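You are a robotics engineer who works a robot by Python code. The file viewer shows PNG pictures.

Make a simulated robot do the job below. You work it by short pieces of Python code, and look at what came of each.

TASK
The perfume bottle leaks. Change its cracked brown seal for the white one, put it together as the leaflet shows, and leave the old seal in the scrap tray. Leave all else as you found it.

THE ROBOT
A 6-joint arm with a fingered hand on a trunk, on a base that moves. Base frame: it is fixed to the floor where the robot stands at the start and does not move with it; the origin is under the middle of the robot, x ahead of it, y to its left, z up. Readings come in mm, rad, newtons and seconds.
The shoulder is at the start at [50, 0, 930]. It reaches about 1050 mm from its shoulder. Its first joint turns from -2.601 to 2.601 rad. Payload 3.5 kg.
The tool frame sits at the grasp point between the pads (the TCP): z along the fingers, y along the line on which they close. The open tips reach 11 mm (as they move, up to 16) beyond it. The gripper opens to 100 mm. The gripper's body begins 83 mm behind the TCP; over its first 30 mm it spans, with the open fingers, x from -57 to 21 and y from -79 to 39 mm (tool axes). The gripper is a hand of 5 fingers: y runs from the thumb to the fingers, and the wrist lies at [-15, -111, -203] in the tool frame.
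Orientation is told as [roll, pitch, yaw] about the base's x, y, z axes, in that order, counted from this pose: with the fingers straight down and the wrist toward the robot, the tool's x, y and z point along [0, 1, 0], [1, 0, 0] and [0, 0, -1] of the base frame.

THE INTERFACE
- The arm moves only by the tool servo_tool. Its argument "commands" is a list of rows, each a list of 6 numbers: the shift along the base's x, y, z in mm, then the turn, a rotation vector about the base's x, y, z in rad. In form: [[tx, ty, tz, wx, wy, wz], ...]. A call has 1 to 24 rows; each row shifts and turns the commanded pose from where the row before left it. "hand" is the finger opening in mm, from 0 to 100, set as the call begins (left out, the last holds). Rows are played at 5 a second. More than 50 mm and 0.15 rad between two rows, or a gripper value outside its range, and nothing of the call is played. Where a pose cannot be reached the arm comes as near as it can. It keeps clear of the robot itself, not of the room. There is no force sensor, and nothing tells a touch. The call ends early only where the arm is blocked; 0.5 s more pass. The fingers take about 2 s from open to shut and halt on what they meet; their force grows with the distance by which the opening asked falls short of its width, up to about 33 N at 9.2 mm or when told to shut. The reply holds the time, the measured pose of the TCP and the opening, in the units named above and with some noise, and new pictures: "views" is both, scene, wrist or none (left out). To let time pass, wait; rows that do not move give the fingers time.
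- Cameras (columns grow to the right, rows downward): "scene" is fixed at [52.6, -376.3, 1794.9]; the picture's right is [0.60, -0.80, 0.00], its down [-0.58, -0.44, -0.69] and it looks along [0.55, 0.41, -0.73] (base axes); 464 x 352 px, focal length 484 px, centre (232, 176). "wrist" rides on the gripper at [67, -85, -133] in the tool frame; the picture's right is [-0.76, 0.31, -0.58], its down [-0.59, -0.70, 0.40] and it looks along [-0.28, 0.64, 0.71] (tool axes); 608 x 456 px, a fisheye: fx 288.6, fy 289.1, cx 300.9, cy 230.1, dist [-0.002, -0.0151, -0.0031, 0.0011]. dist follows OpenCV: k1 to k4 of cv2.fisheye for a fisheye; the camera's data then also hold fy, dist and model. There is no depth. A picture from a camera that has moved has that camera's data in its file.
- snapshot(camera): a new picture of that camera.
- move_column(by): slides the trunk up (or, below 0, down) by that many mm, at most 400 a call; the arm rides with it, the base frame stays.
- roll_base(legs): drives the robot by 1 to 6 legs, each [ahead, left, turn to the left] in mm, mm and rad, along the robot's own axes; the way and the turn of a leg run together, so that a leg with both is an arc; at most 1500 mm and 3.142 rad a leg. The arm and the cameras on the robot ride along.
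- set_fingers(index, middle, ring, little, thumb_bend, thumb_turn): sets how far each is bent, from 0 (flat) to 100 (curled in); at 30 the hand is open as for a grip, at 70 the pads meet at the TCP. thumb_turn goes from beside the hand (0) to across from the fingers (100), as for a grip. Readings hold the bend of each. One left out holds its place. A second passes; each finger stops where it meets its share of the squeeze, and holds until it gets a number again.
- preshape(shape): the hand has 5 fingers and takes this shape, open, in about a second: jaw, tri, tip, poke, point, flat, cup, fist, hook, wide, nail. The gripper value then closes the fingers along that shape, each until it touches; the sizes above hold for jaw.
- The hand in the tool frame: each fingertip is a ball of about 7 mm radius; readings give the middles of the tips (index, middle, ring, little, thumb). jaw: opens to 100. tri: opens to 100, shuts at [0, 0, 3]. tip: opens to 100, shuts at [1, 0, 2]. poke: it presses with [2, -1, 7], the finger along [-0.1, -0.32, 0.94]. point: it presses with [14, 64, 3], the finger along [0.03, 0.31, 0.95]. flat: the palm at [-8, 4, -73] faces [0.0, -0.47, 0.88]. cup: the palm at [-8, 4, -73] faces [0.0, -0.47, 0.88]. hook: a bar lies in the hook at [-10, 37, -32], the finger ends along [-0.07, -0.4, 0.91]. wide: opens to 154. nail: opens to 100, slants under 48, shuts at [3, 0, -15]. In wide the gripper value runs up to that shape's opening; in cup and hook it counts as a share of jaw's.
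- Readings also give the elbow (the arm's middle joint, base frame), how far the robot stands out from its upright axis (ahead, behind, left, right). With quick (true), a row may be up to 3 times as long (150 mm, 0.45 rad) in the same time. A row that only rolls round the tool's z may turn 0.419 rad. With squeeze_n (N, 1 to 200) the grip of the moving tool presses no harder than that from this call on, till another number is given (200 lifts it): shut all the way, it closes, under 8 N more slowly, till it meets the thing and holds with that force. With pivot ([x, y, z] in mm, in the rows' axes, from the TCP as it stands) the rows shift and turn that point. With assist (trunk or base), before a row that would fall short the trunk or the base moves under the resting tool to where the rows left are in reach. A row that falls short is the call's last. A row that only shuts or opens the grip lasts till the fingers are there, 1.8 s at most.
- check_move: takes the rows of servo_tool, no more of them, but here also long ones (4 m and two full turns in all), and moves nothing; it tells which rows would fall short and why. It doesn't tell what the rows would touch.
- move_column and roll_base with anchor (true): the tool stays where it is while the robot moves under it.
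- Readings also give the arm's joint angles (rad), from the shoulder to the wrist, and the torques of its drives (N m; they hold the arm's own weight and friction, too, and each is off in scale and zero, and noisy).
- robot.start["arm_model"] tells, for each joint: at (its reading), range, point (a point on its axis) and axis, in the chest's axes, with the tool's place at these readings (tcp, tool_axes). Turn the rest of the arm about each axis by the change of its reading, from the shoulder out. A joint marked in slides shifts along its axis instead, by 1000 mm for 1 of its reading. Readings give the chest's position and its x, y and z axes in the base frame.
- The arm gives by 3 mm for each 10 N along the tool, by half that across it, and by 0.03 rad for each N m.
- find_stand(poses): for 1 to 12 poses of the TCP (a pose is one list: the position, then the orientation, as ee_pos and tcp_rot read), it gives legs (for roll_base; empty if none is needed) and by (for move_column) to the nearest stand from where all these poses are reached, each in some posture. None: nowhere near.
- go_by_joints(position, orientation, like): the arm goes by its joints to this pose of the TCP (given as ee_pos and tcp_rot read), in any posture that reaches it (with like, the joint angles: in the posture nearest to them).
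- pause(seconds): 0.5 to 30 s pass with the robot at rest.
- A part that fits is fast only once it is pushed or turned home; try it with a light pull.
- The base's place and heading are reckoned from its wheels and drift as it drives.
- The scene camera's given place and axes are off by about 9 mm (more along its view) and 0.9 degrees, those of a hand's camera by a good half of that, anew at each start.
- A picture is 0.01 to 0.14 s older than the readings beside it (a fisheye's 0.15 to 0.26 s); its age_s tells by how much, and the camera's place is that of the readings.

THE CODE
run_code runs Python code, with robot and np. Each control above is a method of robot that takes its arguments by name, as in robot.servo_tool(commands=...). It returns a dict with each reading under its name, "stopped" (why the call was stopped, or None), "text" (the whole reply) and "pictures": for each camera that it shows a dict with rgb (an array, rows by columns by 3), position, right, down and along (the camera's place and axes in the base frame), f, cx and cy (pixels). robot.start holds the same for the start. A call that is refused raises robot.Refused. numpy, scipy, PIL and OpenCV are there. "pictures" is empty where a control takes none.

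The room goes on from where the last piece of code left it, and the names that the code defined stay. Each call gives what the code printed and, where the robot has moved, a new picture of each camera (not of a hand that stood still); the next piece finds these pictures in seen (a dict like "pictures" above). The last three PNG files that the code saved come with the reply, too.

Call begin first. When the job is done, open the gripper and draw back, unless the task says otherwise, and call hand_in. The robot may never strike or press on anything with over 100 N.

Request:
begin()

```text
The code runs in /workdir/runs/start0.
time: 0.0
ee_pos: [608.0, 428.7, 1025.3]
tcp_rot: [-0.002, 0.0, -0.001]
finger_gap: 100.0
shape: jaw
bend: [30.0, 30.0, 30.0, 30.0, 30.0, 98.0]
fingertips: [[5.9, 54.8, 0.4], [-11.1, 57.1, 4.5], [-28.1, 56.9, -0.2], [-43.3, 53.4, -21.0], [0.5, -57.7, 2.1]]
joint angles: [-0.745, 2.03, 0.0, 0.197, -0.421, -1.529, 0.654]
joint torques: [0.0, 16.85, -0.49, 12.45, -0.5, 0.64, 0.01]
elbow: [428.1, 351.8, 1186.4]
trunk travel left (down, up): [-425.0, 285.0]
robot x, y, heading: [-0.5, 1.8, -0.001]
stands out: [679.0, 310.0, 514.0, 310.0]
chest position: [0.0, 2.5, 929.7]
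chest axes: [[1.0, 0.0, -0.0005], [0.0, 1.0, -0.0017], [0.0005, 0.0017, 1.0]]
at 0 s; pictures: scene, wrist
```

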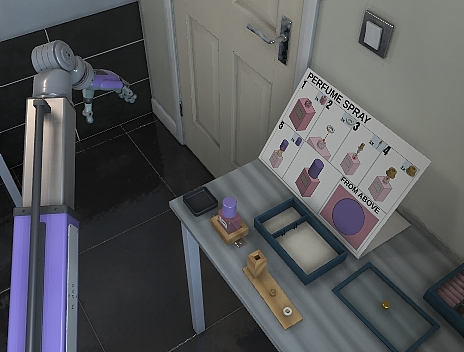

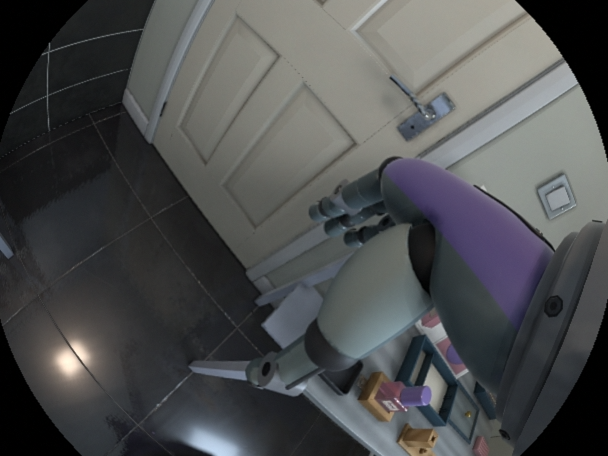

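```python
from PIL import Image
import cv2, os
print(os.getcwd())
print(robot.start.keys())
print(robot.start['arm_model'])
for k,v in robot.start['pictures'].items():
    print(k,{a:(b if a!='rgb' else b.shape) for a,b in v.items()})
def zoom(p,box,s,name):
    im=Image.fromarray(p['rgb'] if isinstance(p,dict) else p).crop(box)
    im=im.resize((int(im.width*s),int(im.height*s)),Image.BICUBIC); im.save(name)
S=robot.start['pictures']['scene']
zoom(S,(250,60,440,270),5,'a.png')
zoom(S,(165,175,345,345),6,'b.png')
```

```text
/workdir/runs/start0
dict_keys(['stopped', 'text', 'time', 'ee_pos', 'tcp_rot', 'finger_gap', 'shape', 'bend', 'fingertips', 'joint angles', 'joint torques', 'elbow', 'trunk travel left (down, up)', 'robot x, y, heading', 'stands out', 'chest position', 'chest axes', 'pictures', 'arm_model'])
{'at': [-0.74578, 2.02999, 0.0, 0.1974, -0.42062, -1.52804, 0.65502], 'range': [[-2.56563, 2.56563], [0.66323, 2.40855], [0.0, 0.0], [0.0, 0.33161], [-2.86234, 2.86234], [-2.00713, 2.00713], [-3.00197, 3.00197]], 'point': [[49.6, -1.3, -129.7], [49.5, -1.5, 0.3], [286.5, 217.2, 160.4], [429.6, 349.3, 257.0], [429.6, 349.3, 257.0], [495.4, 410.1, 301.5], [534.6, 410.2, 249.6]], 'axis': [[0.0005, 0.0017, -1.0], [0.6786, -0.7345, -0.0009], [0.0, 0.0, 0.0], [0.6582, 0.6076, 0.4445], [0.6582, 0.6076, 0.4445], [0.4864, -0.7939, 0.3649], [0.6022, 0.002, -0.7983]], 'slides': [False, False, False, True, False, False, False], 'tcp': [606.7, 425.6, 98.6], 'tool_axes': [[-0.0001, 1.0, 0.0024], [1.0, 0.0001, 0.0005], [0.0005, 0.0024, -1.0]]}
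scene {'position': array([  52.6, -376.3, 1794.9]), 'right': array([ 0.6003, -0.7998,  0.    ]), 'down': array([-0.5812, -0.4362, -0.6869]), 'along': array([ 0.5494,  0.4123, -0.7267]), 'f': 483.6, 'cx': 232.0, 'cy': 176.0, 'age_s': 0.044, 'rgb': (352, 464, 3)}
wrist {'position': array([ 523.6,  496.9, 1157.7]), 'right': array([ 0.307 , -0.7563,  0.5777]), 'down': array([-0.7036, -0.5892, -0.3974]), 'along': array([ 0.6409, -0.2845, -0.713 ]), 'f': 288.6, 'cx': 300.9, 'cy': 230.1, 'fy': 289.1, 'dist': array([-0.002 , -0.0151, -0.0031,  0.0011]), 'model': 'fisheye', 'age_s': 0.162, 'rgb': (456, 608, 3)}
at 0 s; pictures: a.png, b.png
```

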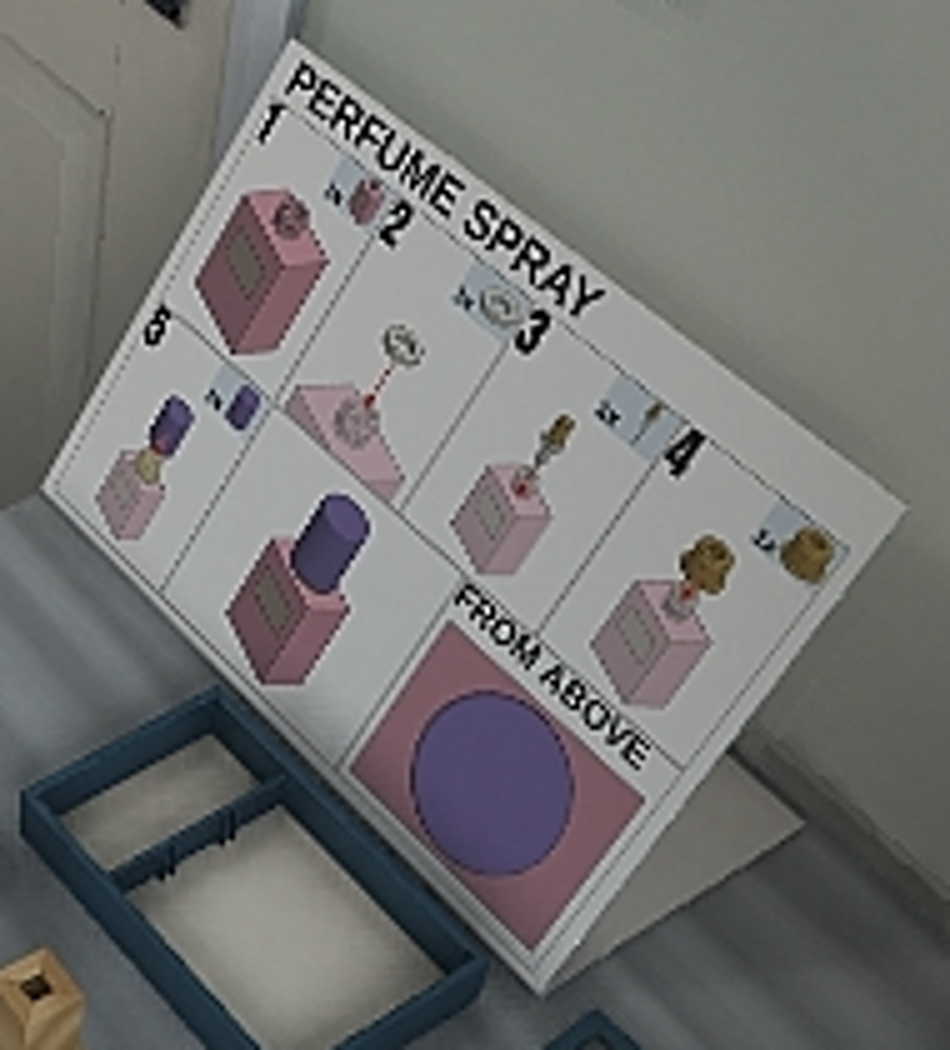

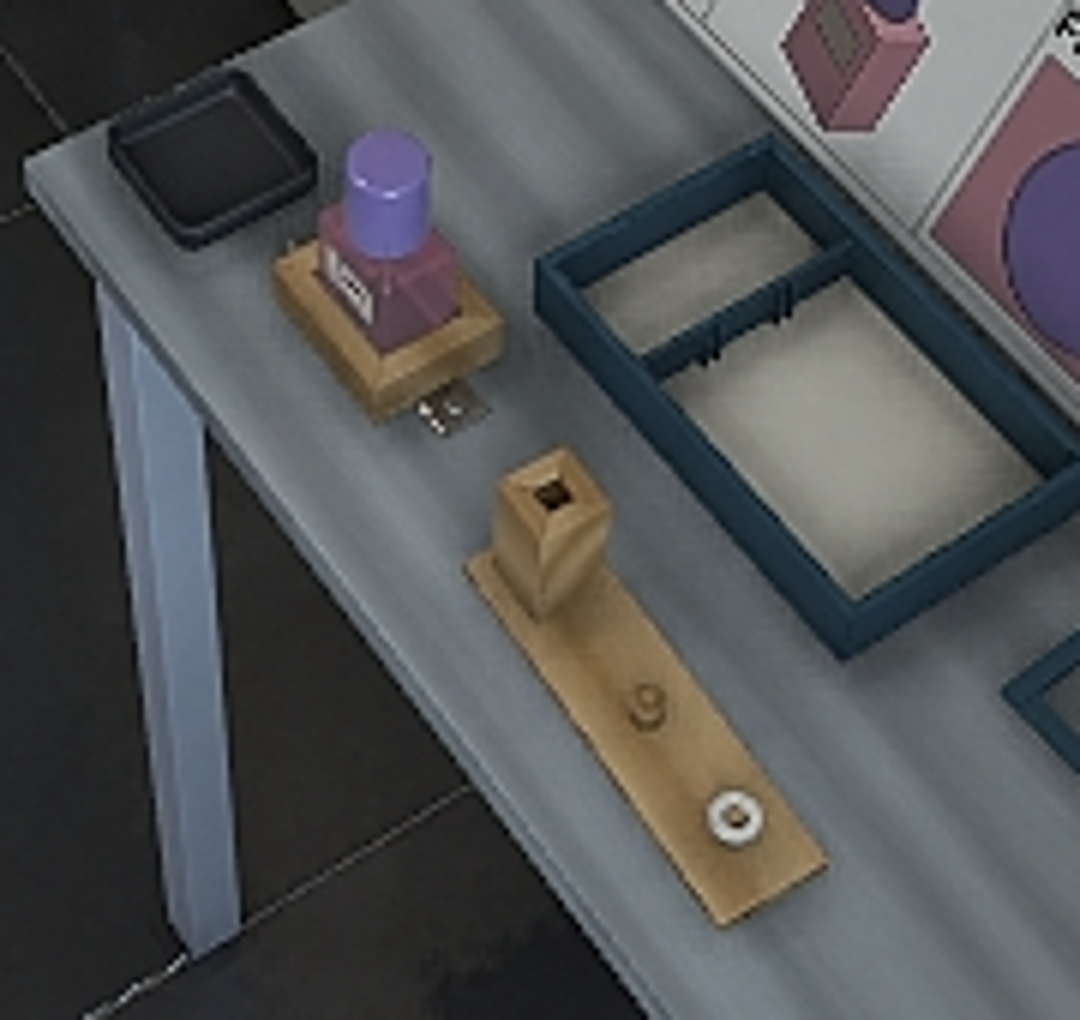

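```python
from scipy.spatial.transform import Rotation as Rot
from scipy.optimize import least_squares
np.set_printoptions(precision=2,suppress=True,linewidth=150)
def ray(p,u,v):
    if p.get('model')=='fisheye':
        K=np.array([[p['f'],0,p['cx']],[0,p['fy'],p['cy']],[0,0,1.]])
        x=(u-p['cx'])/p['f']; y=(v-p['cy'])/p['fy']; td=np.hypot(x,y); th=td; k=p['dist']
        for i in range(20):
            th=td/(1+k[0]*th**2+k[1]*th**4+k[2]*th**6+k[3]*th**8)
        d=np.array([x/td*np.sin(th),y/td*np.sin(th),np.cos(th)]) if td>1e-9 else np.array([0,0,1.])
    else:
        d=np.array([(u-p['cx'])/p['f'],(v-p['cy'])/p['f'],1.]); d/=np.linalg.norm(d)
    R=np.array([p['right'],p['down'],p['along']]).T
    return np.array(p['position'],float),R@d
def proj(p,X):
    X=np.asarray(X,float); R=np.array([p['right'],p['down'],p['along']])
    c=(X-p['position'])@R.T
    if p.get('model')=='fisheye':
        r=np.hypot(c[...,0],c[...,1]); th=np.arctan2(r,c[...,2]); k=p['dist']
        td=th*(1+k[0]*th**2+k[1]*th**4+k[2]*th**6+k[3]*th**8)
        return np.stack([p['cx']+p['f']*td*c[...,0]/r,p['cy']+p['fy']*td*c[...,1]/r],-1)
    return np.stack([p['cx']+p['f']*c[...,0]/c[...,2],p['cy']+p['f']*c[...,1]/c[...,2]],-1)
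def tri(obs):
    A=np.zeros((3,3));b=np.zeros(3);rs=[]
    for p,u,v in obs:
        o,d=ray(p,u,v);M=np.eye(3)-np.outer(d,d);A+=M;b+=M@o;rs.append((o,M))
    X=np.linalg.solve(A,b)
    return X,np.array([np.linalg.norm(M@(X-o)) for o,M in rs])
def onz(p,u,v,z):
    o,d=ray(p,u,v); return o+d*(z-o[2])/d[2]
W0=robot.start['pictures']['wrist']
zoom(W0,(320,330,500,456),6,'a.png')
print(tri([(S,165+388/6,175+162/6),(W0,426,395)]))
```

```text
(array([646.99,  81.35, 902.61]), array([6.39, 6.39]))
at 0 s; pictures: a.png
```

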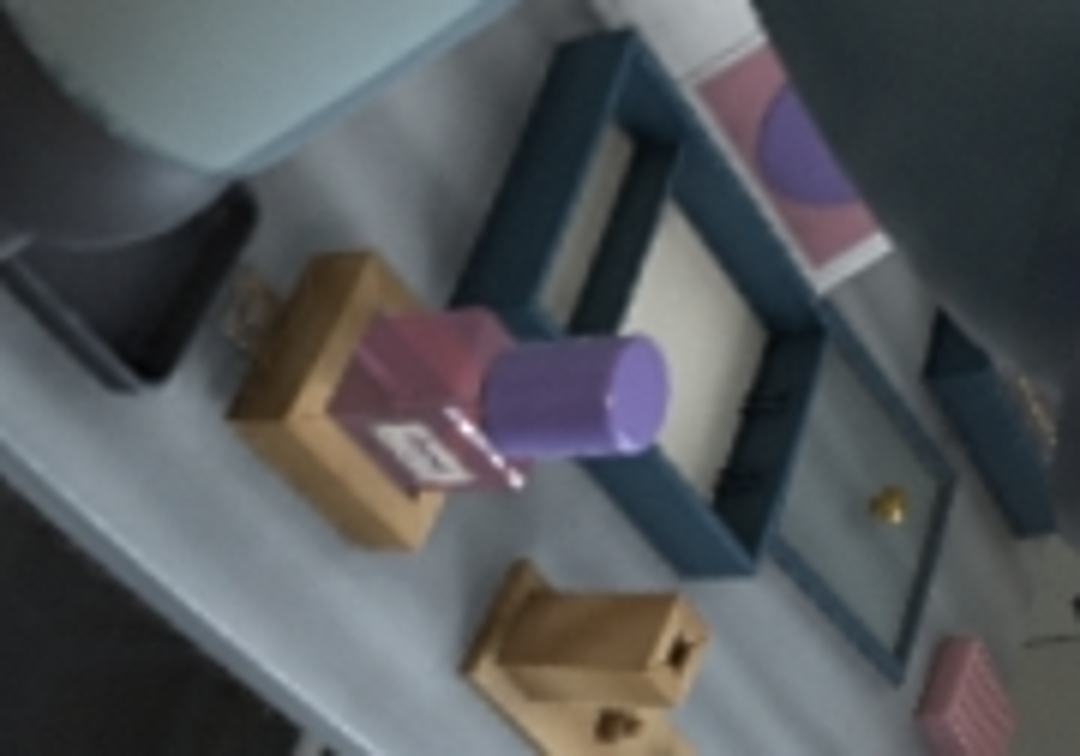

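```python
def sb(x,y): return (S,165+x/6-0.5,175+y/6-0.5)
def wa(x,y): return (W0,320+x/6-0.5,330+y/6-0.5)
print('cap',tri([sb(388,162),wa(640,393)]))
print('hole',tri([sb(552,494),wa(680,652)]))
print('peg',tri([sb(648,697),wa(628,722)]))
print('board corner',tri([sb(465,565),wa(464,668)]))
print('box corner',tri([sb(848,618),wa(752,568)]))
print('box corner',tri([sb(770,135),wa(632,30)]))
print('holder corner',tri([sb(375,388),wa(443,493)]))
for n,(x,y) in dict(tc=(25,165),te=(630,1000),seal=(735,818),tray=(212,160),bd=(722,925),bd2=(828,865)).items():
    print(n,onz(*sb(x,y),770))
```

```text
cap (array([646.65,  82.64, 903.79]), array([6.45, 6.45]))
hole (array([584.13, -44.17, 859.49]), array([4.38, 4.38]))
peg (array([ 561.34, -107.76,  807.93]), array([3.32, 3.32]))
board corner (array([572.59, -12.52, 795.2 ]), array([4.2, 4.2]))
box corner (array([ 629.35, -154.6 ,  822.62]), array([2.38, 2.38]))
box corner (array([812.17,  -3.24, 826.35]), array([6.4, 6.4]))
holder corner (array([615.52,  58.61, 818.61]), array([3.65, 3.65]))
tc [642.52 286.17 770.  ]
te [ 476.34 -161.68  770.  ]
seal [ 561.16 -153.37  770.  ]
tray [696.79 218.92 770.  ]
bd [ 521.31 -172.94  770.  ]
bd2 [ 565.91 -192.11  770.  ]
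at 0 s; pictures: none, as the robot has not moved
```

```python
R0=np.array([[0,1,0],[1,0,0],[0,0,-1.]]).T
def Rrpy(rpy): return Rot.from_euler('xyz',rpy).as_matrix()@R0
def rpyR(R): return Rot.from_matrix(R@R0.T).as_euler('xyz')
last=robot.start
cmdP=np.array(last['ee_pos'],float); cmdR=Rrpy([0,0,0])
def show(r):
    print('t',r['time'],'pos',r['ee_pos'],'rot',r['tcp_rot'],'gap',r['finger_gap'],'stop',r['stopped'])
def rows_to(P,R,step=40,astep=0.13,P0=None,Rs=None):
    P0=cmdP if P0 is None else P0; Rs=cmdR if Rs is None else Rs
    d=np.asarray(P,float)-P0; w=Rot.from_matrix(R@Rs.T).as_rotvec()
    n=int(max(1,np.ceil(np.linalg.norm(d)/step),np.ceil(np.linalg.norm(w)/astep)))
    return [list(map(float,np.r_[d/n,w/n]))]*n
def play(rows,views=None,quiet=False,**kw):
    global last,cmdP,cmdR
    for i in range(0,len(rows),24):
        ch=rows[i:i+24]; k=dict(kw)
        if views and i+24>=len(rows): k['views']=views
        last=robot.servo_tool(commands=ch,**k)
        for r in ch:
            cmdP=cmdP+np.array(r[:3]); cmdR=Rot.from_rotvec(r[3:]).as_matrix()@cmdR
        if last['stopped']:
            print('STOPPED',last['text']); cmdP=np.array(last['ee_pos'],float); cmdR=Rrpy(last['tcp_rot']); break
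    if not quiet: show(last)
    return last
def go(P=None,rpy=None,R=None,step=40,astep=0.13,**kw):
    P=cmdP if P is None else P
    if R is None: R=cmdR if rpy is None else Rrpy(rpy)
    return play(rows_to(P,R,step,astep),**kw)
shots=[]
def snap(cam='wrist'):
    r=robot.snapshot(camera=cam); p=dict(r['pictures'][cam])
    for k in ('ee_pos','tcp_rot','fingertips','finger_gap','joint angles'):
        if k in r: p[k]=r[k]
    shots.append(p); return p
print(robot.check_move(commands=[[0,-300,0,0,0,0]])['text'])
r=go([600,130,1025],[0,0,0])
print(r['text'])
p=snap(); print({k:v for k,v in p.items() if k!='rgb'})
```

```text
every row is in reach
fingertips at the last pose, as now bent (base frame): [[662.0, 134.0, 1027.0], [664.0, 117.0, 1023.0], [664.0, 100.0, 1027.0], [660.0, 85.0, 1048.0], [549.0, 128.0, 1024.0]]
t 2.7 pos [599.2, 128.9, 1025.0] rot [-0.002, 0.002, -0.001] gap 100.0 stop None
time: 2.7
ee_pos: [599.2, 128.9, 1025.0]
tcp_rot: [-0.002, 0.002, -0.001]
finger_gap: 100.0
shape: jaw
bend: [30.0, 30.0, 30.0, 30.0, 30.0, 98.0]
fingertips: [[5.9, 54.8, 0.4], [-11.1, 57.1, 4.5], [-28.1, 56.9, -0.2], [-43.3, 53.4, -21.0], [0.5, -57.7, 2.1]]
joint angles: [-0.255, 2.155, 0.0, 0.063, -0.152, -1.527, 0.211]
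joint torques: [0.73, 12.89, -0.34, 15.78, -0.11, 0.68, 0.02]
elbow: [408.4, 94.0, 1173.9]
joints allow a turn about the tool's z of: [1.222, -1.047]
trunk travel left (down, up): [-425.0, 285.0]
robot x, y, heading: [-0.5, 1.8, -0.001]
stands out: [670.0, 310.0, 310.0, 310.0]
chest position: [-0.1, 1.8, 930.5]
chest axes: [[1.0, -0.0001, -0.0005], [0.0001, 1.0, -0.0009], [0.0005, 0.0009, 1.0]]
{'position': array([ 516.1,  196.9, 1158.3]), 'right': array([ 0.31, -0.76,  0.58]), 'down': array([-0.7 , -0.59, -0.4 ]), 'along': array([ 0.64, -0.29, -0.71]), 'f': 288.6, 'cx': 300.9, 'cy': 230.1, 'fy': 289.1, 'dist': array([-0.  , -0.02, -0.  ,  0.  ]), 'model': 'fisheye', 'age_s': 0.161}
at 3 s; pictures: scene, wrist
```

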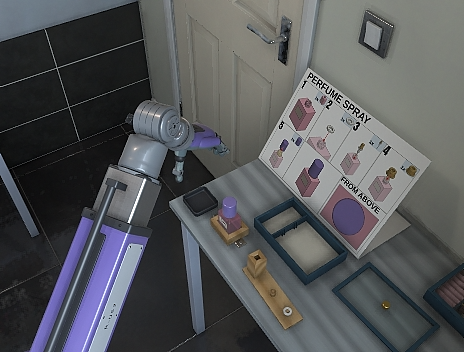

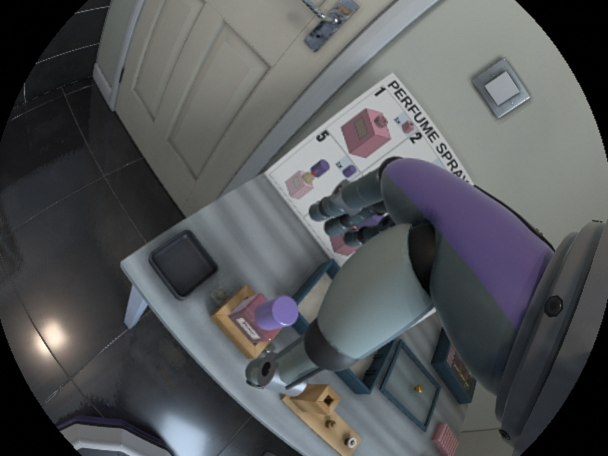

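```python
def snap(cam='wrist'):
    r=robot.snapshot(camera=cam); p=dict(r['pictures'][cam])
    for k in ('ee_pos','tcp_rot','fingertips','finger_gap','joint angles'):
        p[k]=last[k]
    shots.append(p); return p
pA=snap()
go([600,-20,1025]); pB=snap()
go([660,-170,1025]); pC=snap()
zoom(pB,(130,0,430,300),3.5,'a.png')
zoom(pC,(130,0,430,300),3.5,'b.png')
```

```text
t 4.0 pos [598.8, -21.1, 1026.8] rot [0.002, 0.0, 0.004] gap 100.0 stop None
t 6.0 pos [660.8, -170.8, 1026.0] rot [-0.001, 0.003, -0.001] gap 100.0 stop None
at 6 s; pictures: scene, wrist, a.png, b.png
```

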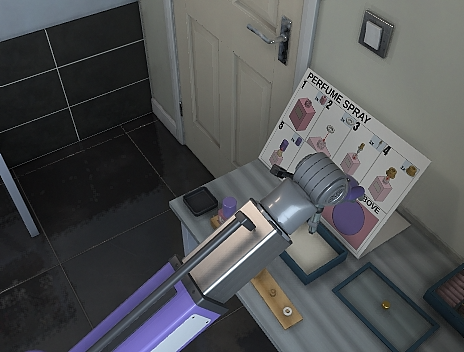

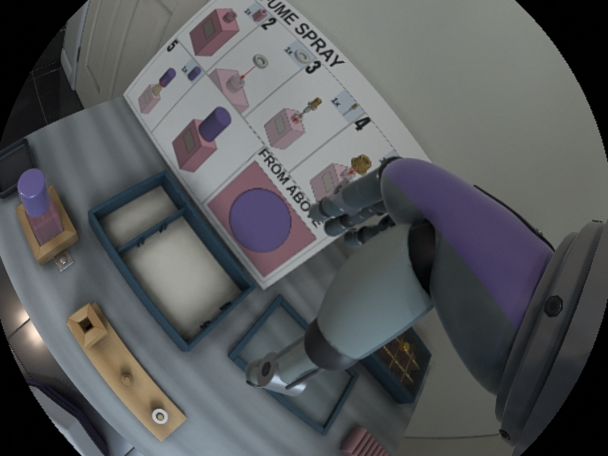

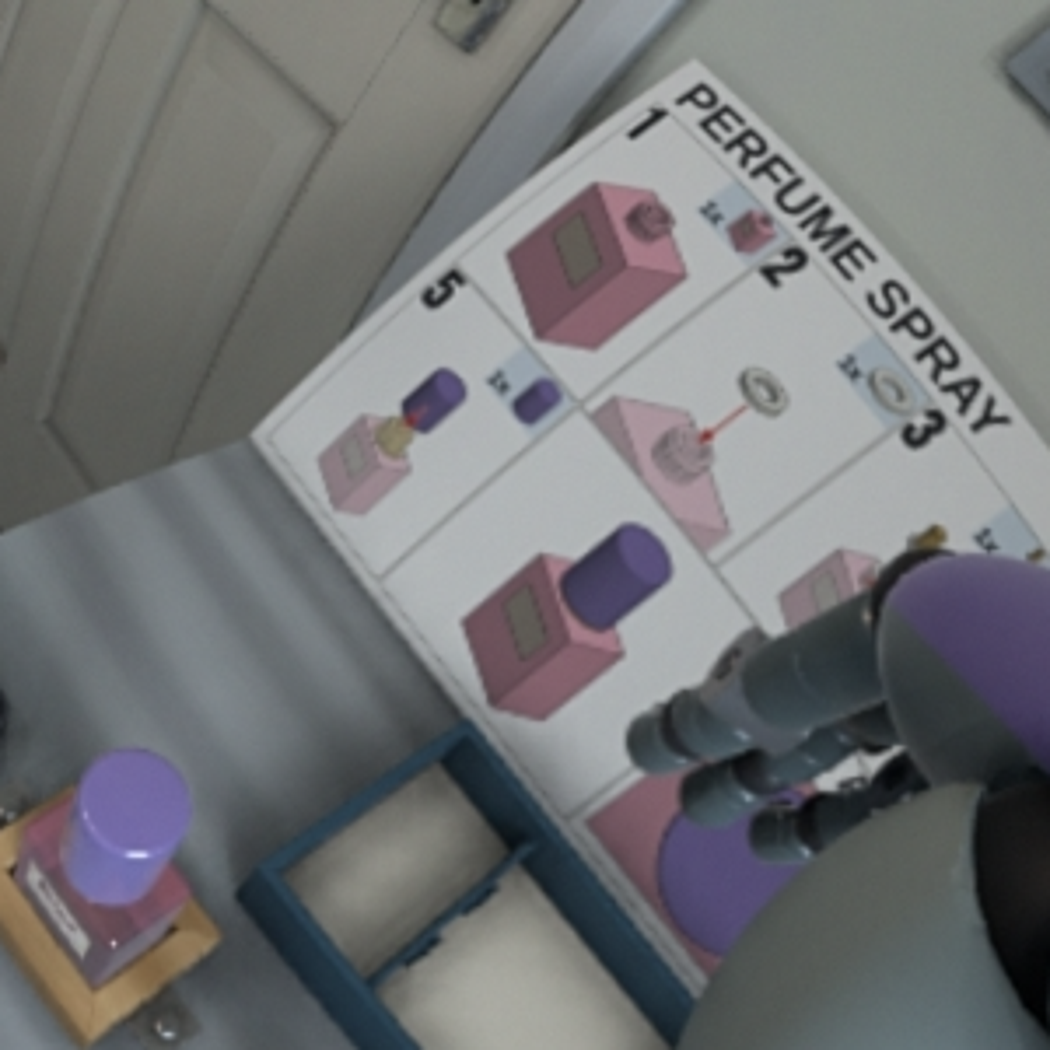

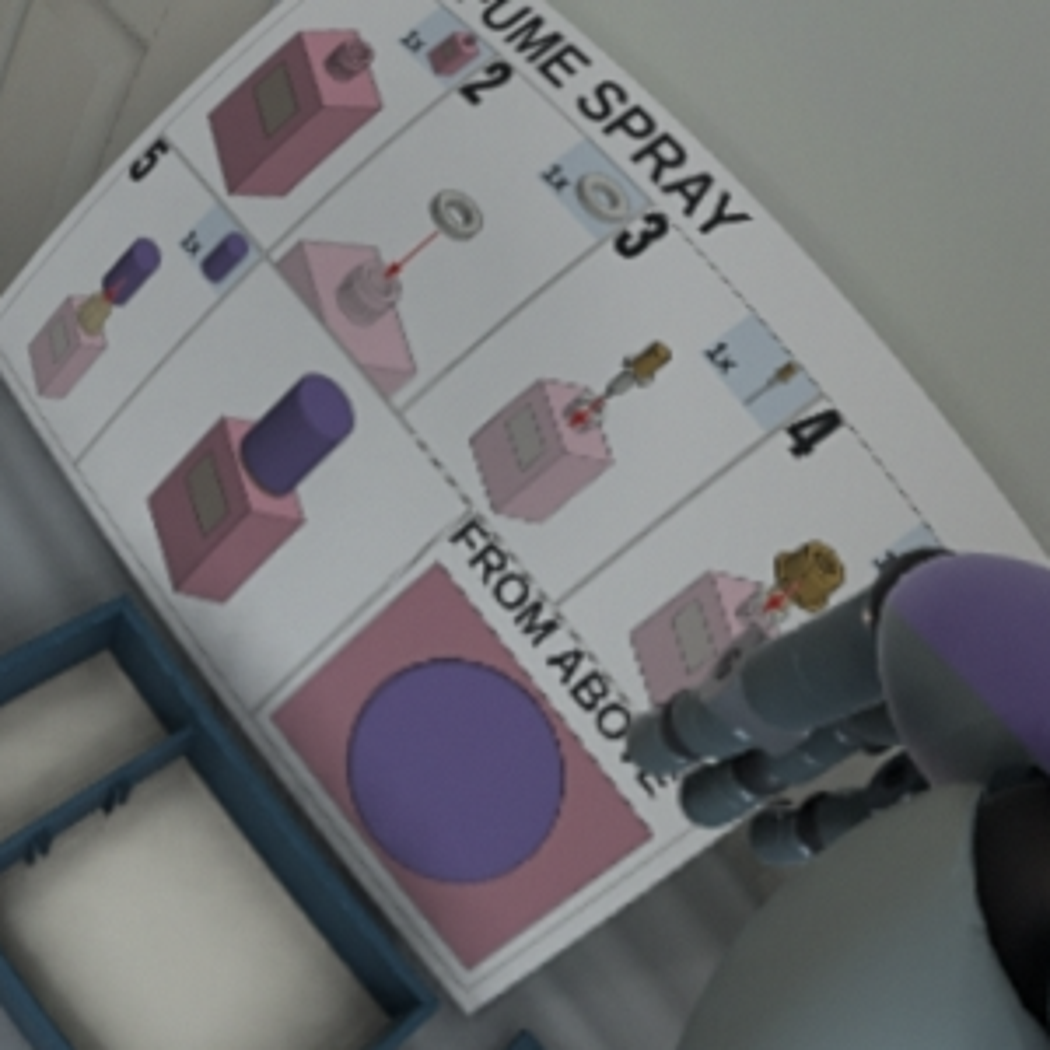

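```python
def zz(p,box,s): return lambda x,y:(p,box[0]+x/s-0.5,box[1]+y/s-0.5)
fb=zz(pB,(130,0),3.5); fc=zz(pC,(130,0),3.5); fs=zz(S,(250,60),5)
print('TL',tri([fb(695,60),fs(293,38)]))
print('BL',tri([fb(250,435),fs(42,490)]))
print('BR',tri([fc(470,1012),fs(540,995)]))
print(tri([(pA,280.5,308.5),fb(135,805),(pC,31,182)]))
print(tri([(pA,351,441),(pC,160,416)]))
```

```text
TL (array([1059.01,  119.93, 1048.83]), array([4.57, 4.57]))
BL (array([891.68, 160.42, 810.05]), array([8.17, 8.17]))
BR (array([ 757.7 , -224.76,  813.78]), array([0.42, 0.42]))
(array([647.88,  72.98, 889.72]), array([1.05, 2.25, 1.72]))
(array([ 539.69, -178.35,  798.88]), array([0.81, 0.81]))
at 6 s; pictures: none, as the robot has not moved
```

```python
go([770,-270,1040],[0,0,-0.2]); pD=snap()
zoom(pD,(130,0,400,270),4,'a.png')
```

```text
t 7.3 pos [771.5, -272.4, 1043.4] rot [-0.003, 0.004, -0.198] gap 100.0 stop None
at 7 s; pictures: scene, wrist, a.png
```

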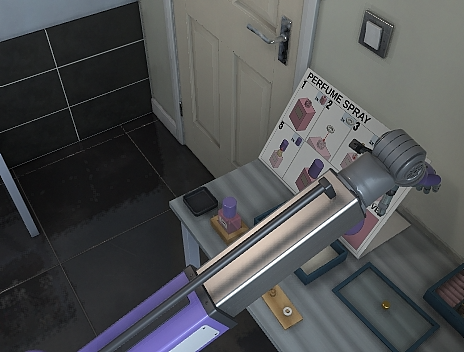

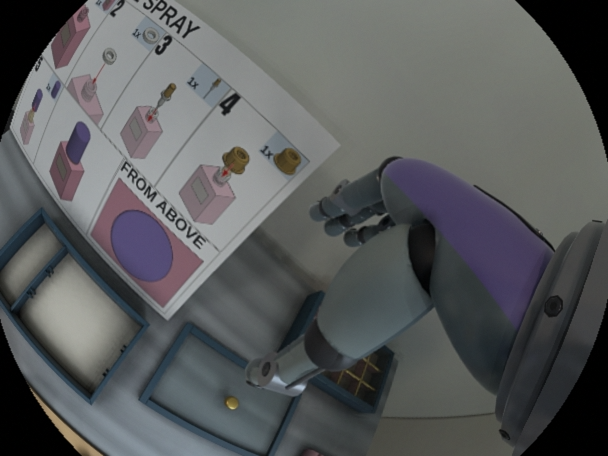

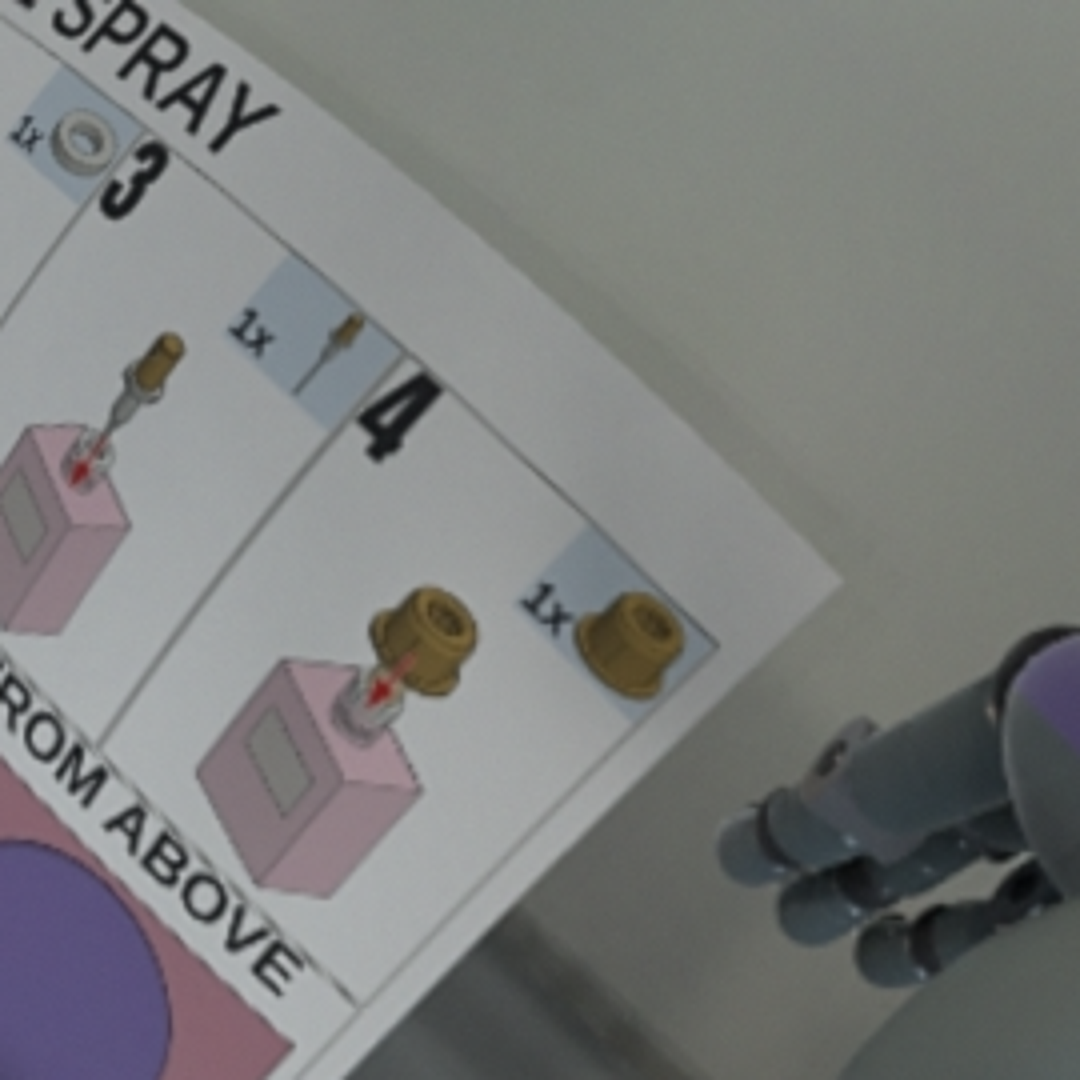

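```python
go([600,-200,1000],[0,0,0])
go([540,-200,950],[0,0,0]); 
for i in range(4):
    r=robot.snapshot(camera='wrist'); p=r['pictures']['wrist']; print(p['position'],np.round(p['along'],4).tolist(), [k for k in r.keys()] if i==0 else '')
for i in range(4):
    r=robot.pause(seconds=0.5); show(r)
pE=snap()
print(r['text'])
zoom(pE,(100,200,400,456),3.5,'a.png')
```

```text
t 8.8 pos [598.1, -199.5, 1001.7] rot [-0.004, -0.001, 0.002] gap 100.0 stop None
t 9.7 pos [538.9, -198.0, 952.2] rot [-0.001, -0.004, 0.001] gap 100.0 stop None
[ 454.8 -130.3 1084.3] [0.6442, -0.2845, -0.71] ['stopped', 'text', 'taken', 'pictures']
[ 454.8 -130.3 1084.3] [0.6442, -0.2845, -0.71] 
[ 454.8 -130.3 1084.3] [0.6442, -0.2845, -0.71] 
[ 454.8 -130.3 1084.3] [0.6442, -0.2845, -0.71] 
t 10.2 pos [539.0, -197.6, 952.4] rot [-0.003, 0.0, 0.002] gap 100.0 stop None
t 10.7 pos [539.0, -197.6, 952.4] rot [-0.003, 0.0, 0.002] gap 100.0 stop None
t 11.2 pos [539.0, -197.6, 952.4] rot [-0.003, 0.0, 0.002] gap 100.0 stop None
t 11.8 pos [539.0, -197.6, 952.4] rot [-0.003, 0.0, 0.002] gap 100.0 stop None
time: 11.8
ee_pos: [539.0, -197.6, 952.4]
tcp_rot: [-0.003, 0.0, 0.002]
finger_gap: 100.0
shape: jaw
bend: [30.0, 30.0, 30.0, 30.0, 30.0, 98.0]
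fingertips: [[5.9, 54.8, 0.4], [-11.1, 57.1, 4.5], [-28.1, 56.9, -0.2], [-42.6, 53.9, -21.1], [0.5, -57.7, 2.1]]
joint angles: [0.513, 2.049, 0.0, 0.009, 0.3, -1.473, -0.454]
joint torques: [0.35, 12.22, -0.03, 12.48, 0.35, 0.68, 0.02]
elbow: [349.8, -169.6, 1110.2]
trunk travel left (down, up): [-425.0, 285.0]
robot x, y, heading: [-0.5, 1.8, -0.001]
stands out: [610.0, 310.0, 310.0, 310.0]
chest position: [0.1, 0.1, 929.1]
chest axes: [[1.0, 0.0, -0.0004], [0.0, 1.0, -0.0002], [0.0004, 0.0002, 1.0]]
at 12 s; pictures: scene, wrist, a.png
```

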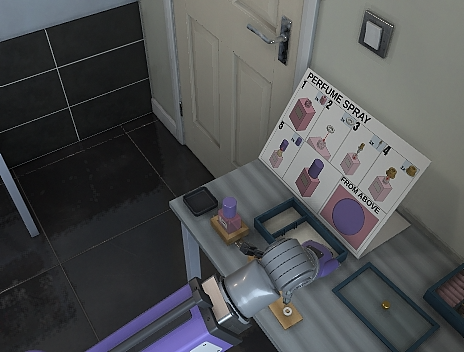

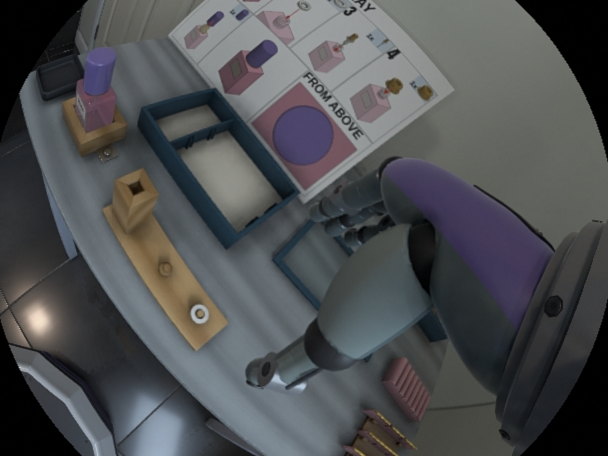

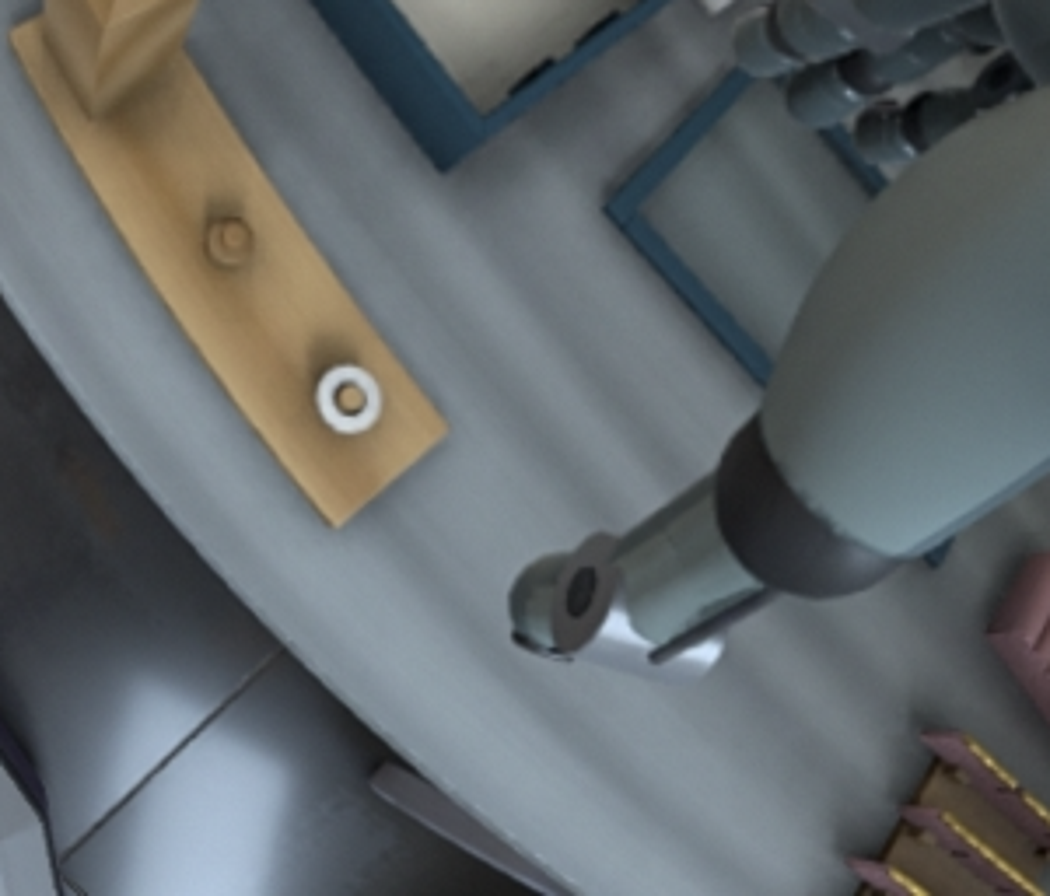

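```python
import time
go([620,-100,1020],[0,0,0])
def sync():
    global cmdP,cmdR
    cmdP=np.array(last['ee_pos'],float); cmdR=Rrpy(last['tcp_rot'])
go([620,250,1020],[0,0,0.4])
last=robot.move_column(by=200); show(last); sync()
rows=rows_to([400,520,1150],Rrpy([0,0,2.5]))
print(len(rows),robot.check_move(commands=[list(np.sum(rows,0))])['text'])
```

```text
t 13.6 pos [619.5, -99.6, 1022.3] rot [-0.003, 0.0, 0.0] gap 100.0 stop None
t 15.9 pos [619.9, 250.7, 1021.2] rot [0.001, 0.0, 0.401] gap 100.0 stop None
t 18.9 pos [620.0, 250.2, 1220.9] rot [0.0, 0.002, 0.401] gap 100.0 stop None
17 would fall short: row 1 (row 1: the arm would meet the robot's body; short by 124.0 mm and 0.733 rad; no clear posture reaches the last pose from here; it does with the base 450.0 mm ahead and 0.0 to the left; it does with the tool turned by [0.524, 0.07, 0.0] rad about the base axes; with assist the robot looks for a place from which the rows are in reach)
fingertips at the last pose, as now bent (base frame): [[353.0, 548.0, 1151.0], [361.0, 563.0, 1147.0], [371.0, 576.0, 1151.0], [383.0, 587.0, 1172.0], [447.0, 485.0, 1148.0]]
at 19 s; pictures: scene, wrist
```

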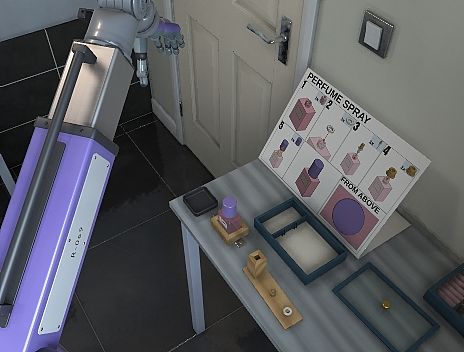

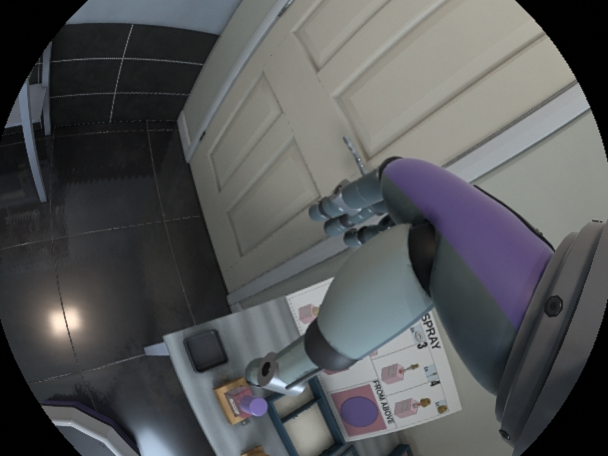

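```python
rows=rows_to([300,620,1150],Rrpy([0,0,1.9]))
print(len(rows),robot.check_move(commands=rows)['text'])
rows=rows_to([250,640,1180],Rrpy([0,0.4,1.9]))
t=robot.check_move(commands=rows)['text']; print(t)
if t.startswith('every'): play(rows)
```

```text
13 every row is in reach
fingertips at the last pose, as now bent (base frame): [[277.0, 669.0, 1151.0], [292.0, 677.0, 1146.0], [309.0, 682.0, 1150.0], [324.0, 684.0, 1171.0], [319.0, 564.0, 1147.0]]
every row is in reach
fingertips at the last pose, as now bent (base frame): [[229.0, 685.0, 1160.0], [245.0, 691.0, 1156.0], [260.0, 698.0, 1159.0], [273.0, 708.0, 1180.0], [268.0, 588.0, 1201.0]]
t 22.8 pos [250.1, 636.9, 1178.8] rot [-0.002, 0.395, 1.897] gap 100.0 stop None
at 23 s; pictures: scene, wrist
```

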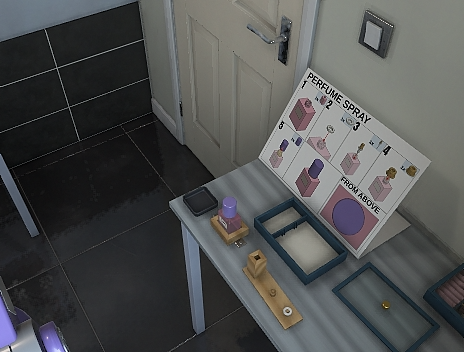

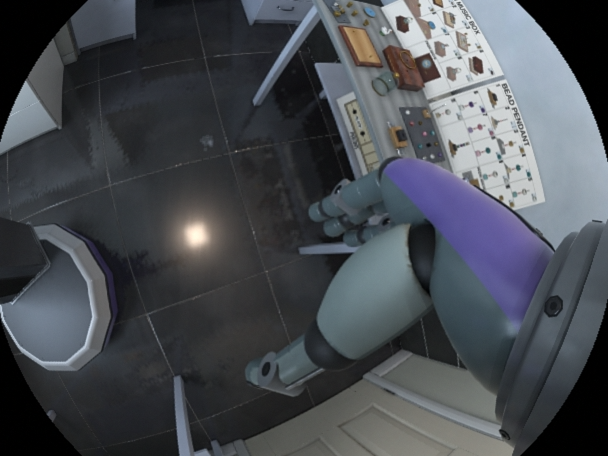

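```python
p=seen['wrist']
print(onz(p,62,127,0),onz(p,5,152,0),proj(p,[-450,0,0]),proj(p,[-450,-200,0]))
go([520,450,1180],[0,0,0.9])
go([700,150,1150],[0,0,0])
last=robot.roll_base(legs=[[-100,0,0]]); print(last['text']); sync()
```

```text
[-701.64  420.54    0.  ] [-832.17   47.56    0.  ] [ 18.75 217.19] [ -3.37 241.02]
t 25.1 pos [523.0, 449.6, 1180.5] rot [0.0, -0.004, 0.9] gap 100.1 stop None
t 27.9 pos [701.6, 149.0, 1151.0] rot [0.002, -0.002, -0.001] gap 100.1 stop None
time: 29.4
ee_pos: [602.8, 150.0, 1151.5]
tcp_rot: [0.0, -0.004, -0.001]
finger_gap: 100.1
shape: jaw
bend: [30.0, 30.0, 30.0, 30.0, 30.0, 98.0]
fingertips: [[5.9, 54.8, 0.4], [-11.1, 57.1, 4.5], [-28.1, 56.9, -0.2], [-42.6, 53.9, -21.1], [0.5, -57.7, 2.1]]
joint angles: [-0.243, 1.96, 0.0, 0.119, -0.148, -1.328, 0.23]
joint torques: [0.12, 15.53, -0.31, 10.34, -0.22, 0.75, 0.03]
elbow: [398.2, 110.2, 1320.5]
trunk travel left (down, up): [-623.0, 87.0]
robot x, y, heading: [-100.1, -1.7, 0.002]
stands out: [772.0, 310.0, 310.0, 310.0]
chest position: [-97.2, 0.8, 1128.1]
chest axes: [[1.0, 0.0009, -0.0006], [-0.0009, 1.0, -0.001], [0.0006, 0.001, 1.0]]
at 29 s; pictures: scene, wrist
```

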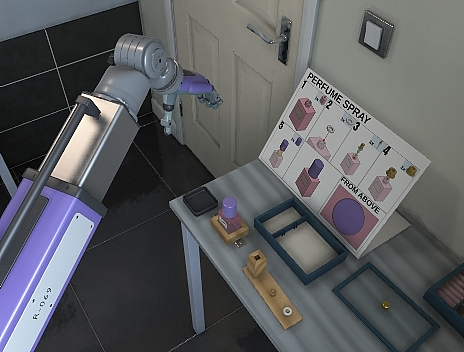

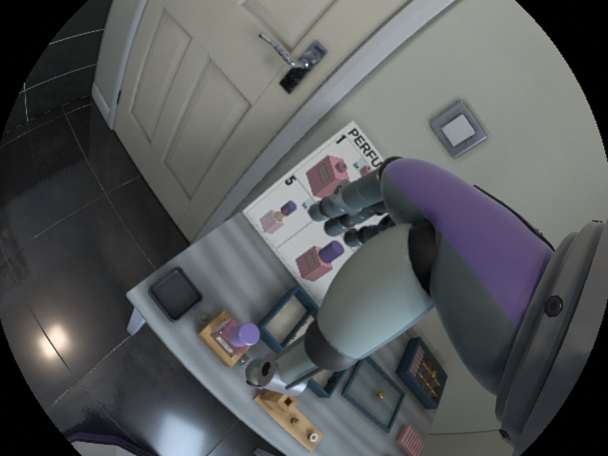

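```python
def look(P=None,rpy=None,**kw):
    global last
    go(P,rpy,quiet=True,**kw)
    last=robot.pause(seconds=0.6); show(last)
    return snap()
views=[([600,-20,1000],[0,0,0]),([560,-120,960],[0,0,0]),([560,-200,960],[0,0,0.5]),([600,-120,960],[0,0,1.0]),
([680,-100,980],[0,0,1.4]),([680,-20,980],[0,0,0.7]),([640,20,960],[0,0,0]),([560,0,960],[0,0,-0.5]),([500,20,980],[0,0,-1.0]),([500,-120,960],[0,0,-0.6]),
([560,-100,980],[0,-0.35,0]),([600,-150,980],[0.35,0,0.2]),([600,-50,980],[-0.3,0.15,0.2])]
P0,Rs=cmdP.copy(),cmdR.copy(); allrows=[]
for P,rp in views:
    R=Rrpy(rp); allrows.append(list(np.r_[np.array(P)-P0,Rot.from_matrix(R@Rs.T).as_rotvec()])); P0,Rs=np.array(P,float),R
try: print(robot.check_move(commands=allrows)['text'])
except Exception as e: print(e)
```

```text
would fall short: row 5, 6, 10, 11, 12 (row 5: the arm would meet the robot's body; short by 65.0 mm and 0.297 rad; another posture of the arm reaches the last pose; with assist the robot looks for a place from which the rows are in reach)
fingertips at the last pose, as now bent (base frame): [[652.0, -34.0, 970.0], [657.0, -51.0, 971.0], [661.0, -65.0, 980.0], [664.0, -73.0, 1004.0], [543.0, -63.0, 986.0]]
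at 29 s; pictures: scene, wrist
```

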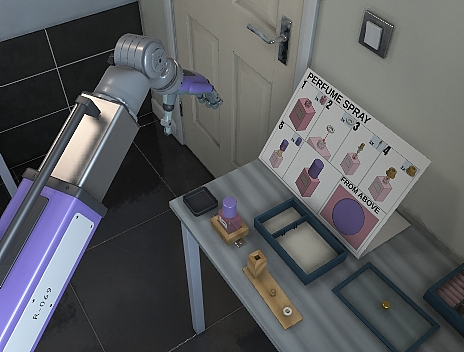

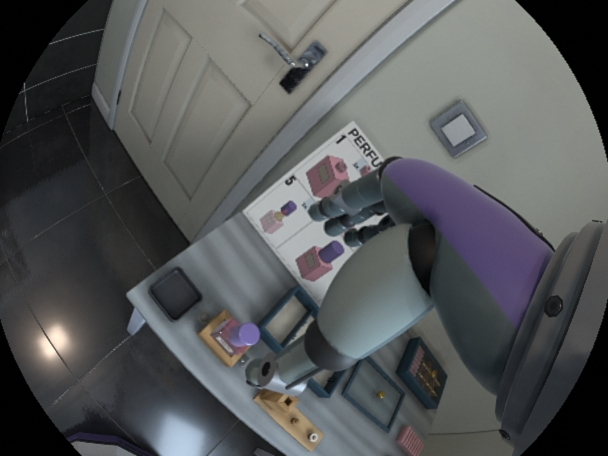

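```python
def ok(P,rpy):
    R=Rrpy(rpy)
    t=robot.check_move(commands=[list(map(float,np.r_[np.array(P)-cmdP,Rot.from_matrix(R@cmdR.T).as_rotvec()]))])['text']
    if not t.startswith('every'): print(P,rpy,t.split('\n')[0][:200])
    return t.startswith('every')
views=[([600,-20,1000],[0,0,0]),([560,-120,960],[0,0,0]),([560,-200,960],[0,0,0.4]),([620,-120,960],[0,0,0.8]),
([680,-20,980],[0,0,0.7]),([640,20,960],[0,0,0]),([560,0,960],[0,0,-0.5]),([540,40,980],[0,0,-0.9]),([560,-120,960],[0,0,-0.6]),
([630,-100,980],[0,-0.3,0]),([600,-150,980],[0.3,0,0.2]),([600,-50,980],[-0.3,0.15,0.2])]
cal=[]
for P,rp in views:
    if ok(P,rp): cal.append(look(P,rp))
def sheet(ps,name,n=3,s=0.75):
    h,w=int(456*s),int(608*s); im=Image.new('RGB',(w*n,h*((len(ps)+n-1)//n)))
    for i,p in enumerate(ps): im.paste(Image.fromarray(p['rgb']).resize((w,h)),((i%n)*w,(i//n)*h))
    im.save(name)
sheet(cal,'a.png')
```

```text
t 31.8 pos [599.6, -19.6, 998.2] rot [0.0, -0.004, -0.001] gap 100.1 stop None
t 33.6 pos [560.1, -120.5, 959.7] rot [-0.001, 0.005, 0.002] gap 100.1 stop None
t 36.1 pos [561.2, -200.9, 959.8] rot [0.0, 0.002, 0.4] gap 100.1 stop None
t 38.1 pos [619.4, -121.0, 960.2] rot [0.007, 0.006, 0.805] gap 100.1 stop None
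t 40.5 pos [680.1, -21.0, 981.1] rot [0.004, 0.002, 0.702] gap 100.1 stop None
t 42.6 pos [639.0, 19.6, 962.3] rot [-0.003, 0.002, 0.005] gap 100.1 stop None
t 44.6 pos [559.4, -0.2, 961.5] rot [0.0, 0.004, -0.499] gap 100.1 stop None
t 46.5 pos [540.1, 40.7, 980.3] rot [0.002, -0.001, -0.899] gap 100.1 stop None
t 48.5 pos [558.2, -121.7, 961.2] rot [-0.001, 0.005, -0.601] gap 100.1 stop None
t 50.7 pos [627.9, -101.4, 979.5] rot [-0.002, -0.293, 0.006] gap 100.1 stop None
t 52.6 pos [601.2, -149.6, 980.6] rot [0.302, 0.0, 0.198] gap 100.1 stop None
t 54.7 pos [598.1, -50.1, 980.6] rot [-0.302, 0.153, 0.202] gap 100.1 stop None
at 55 s; pictures: scene, wrist, a.png
```

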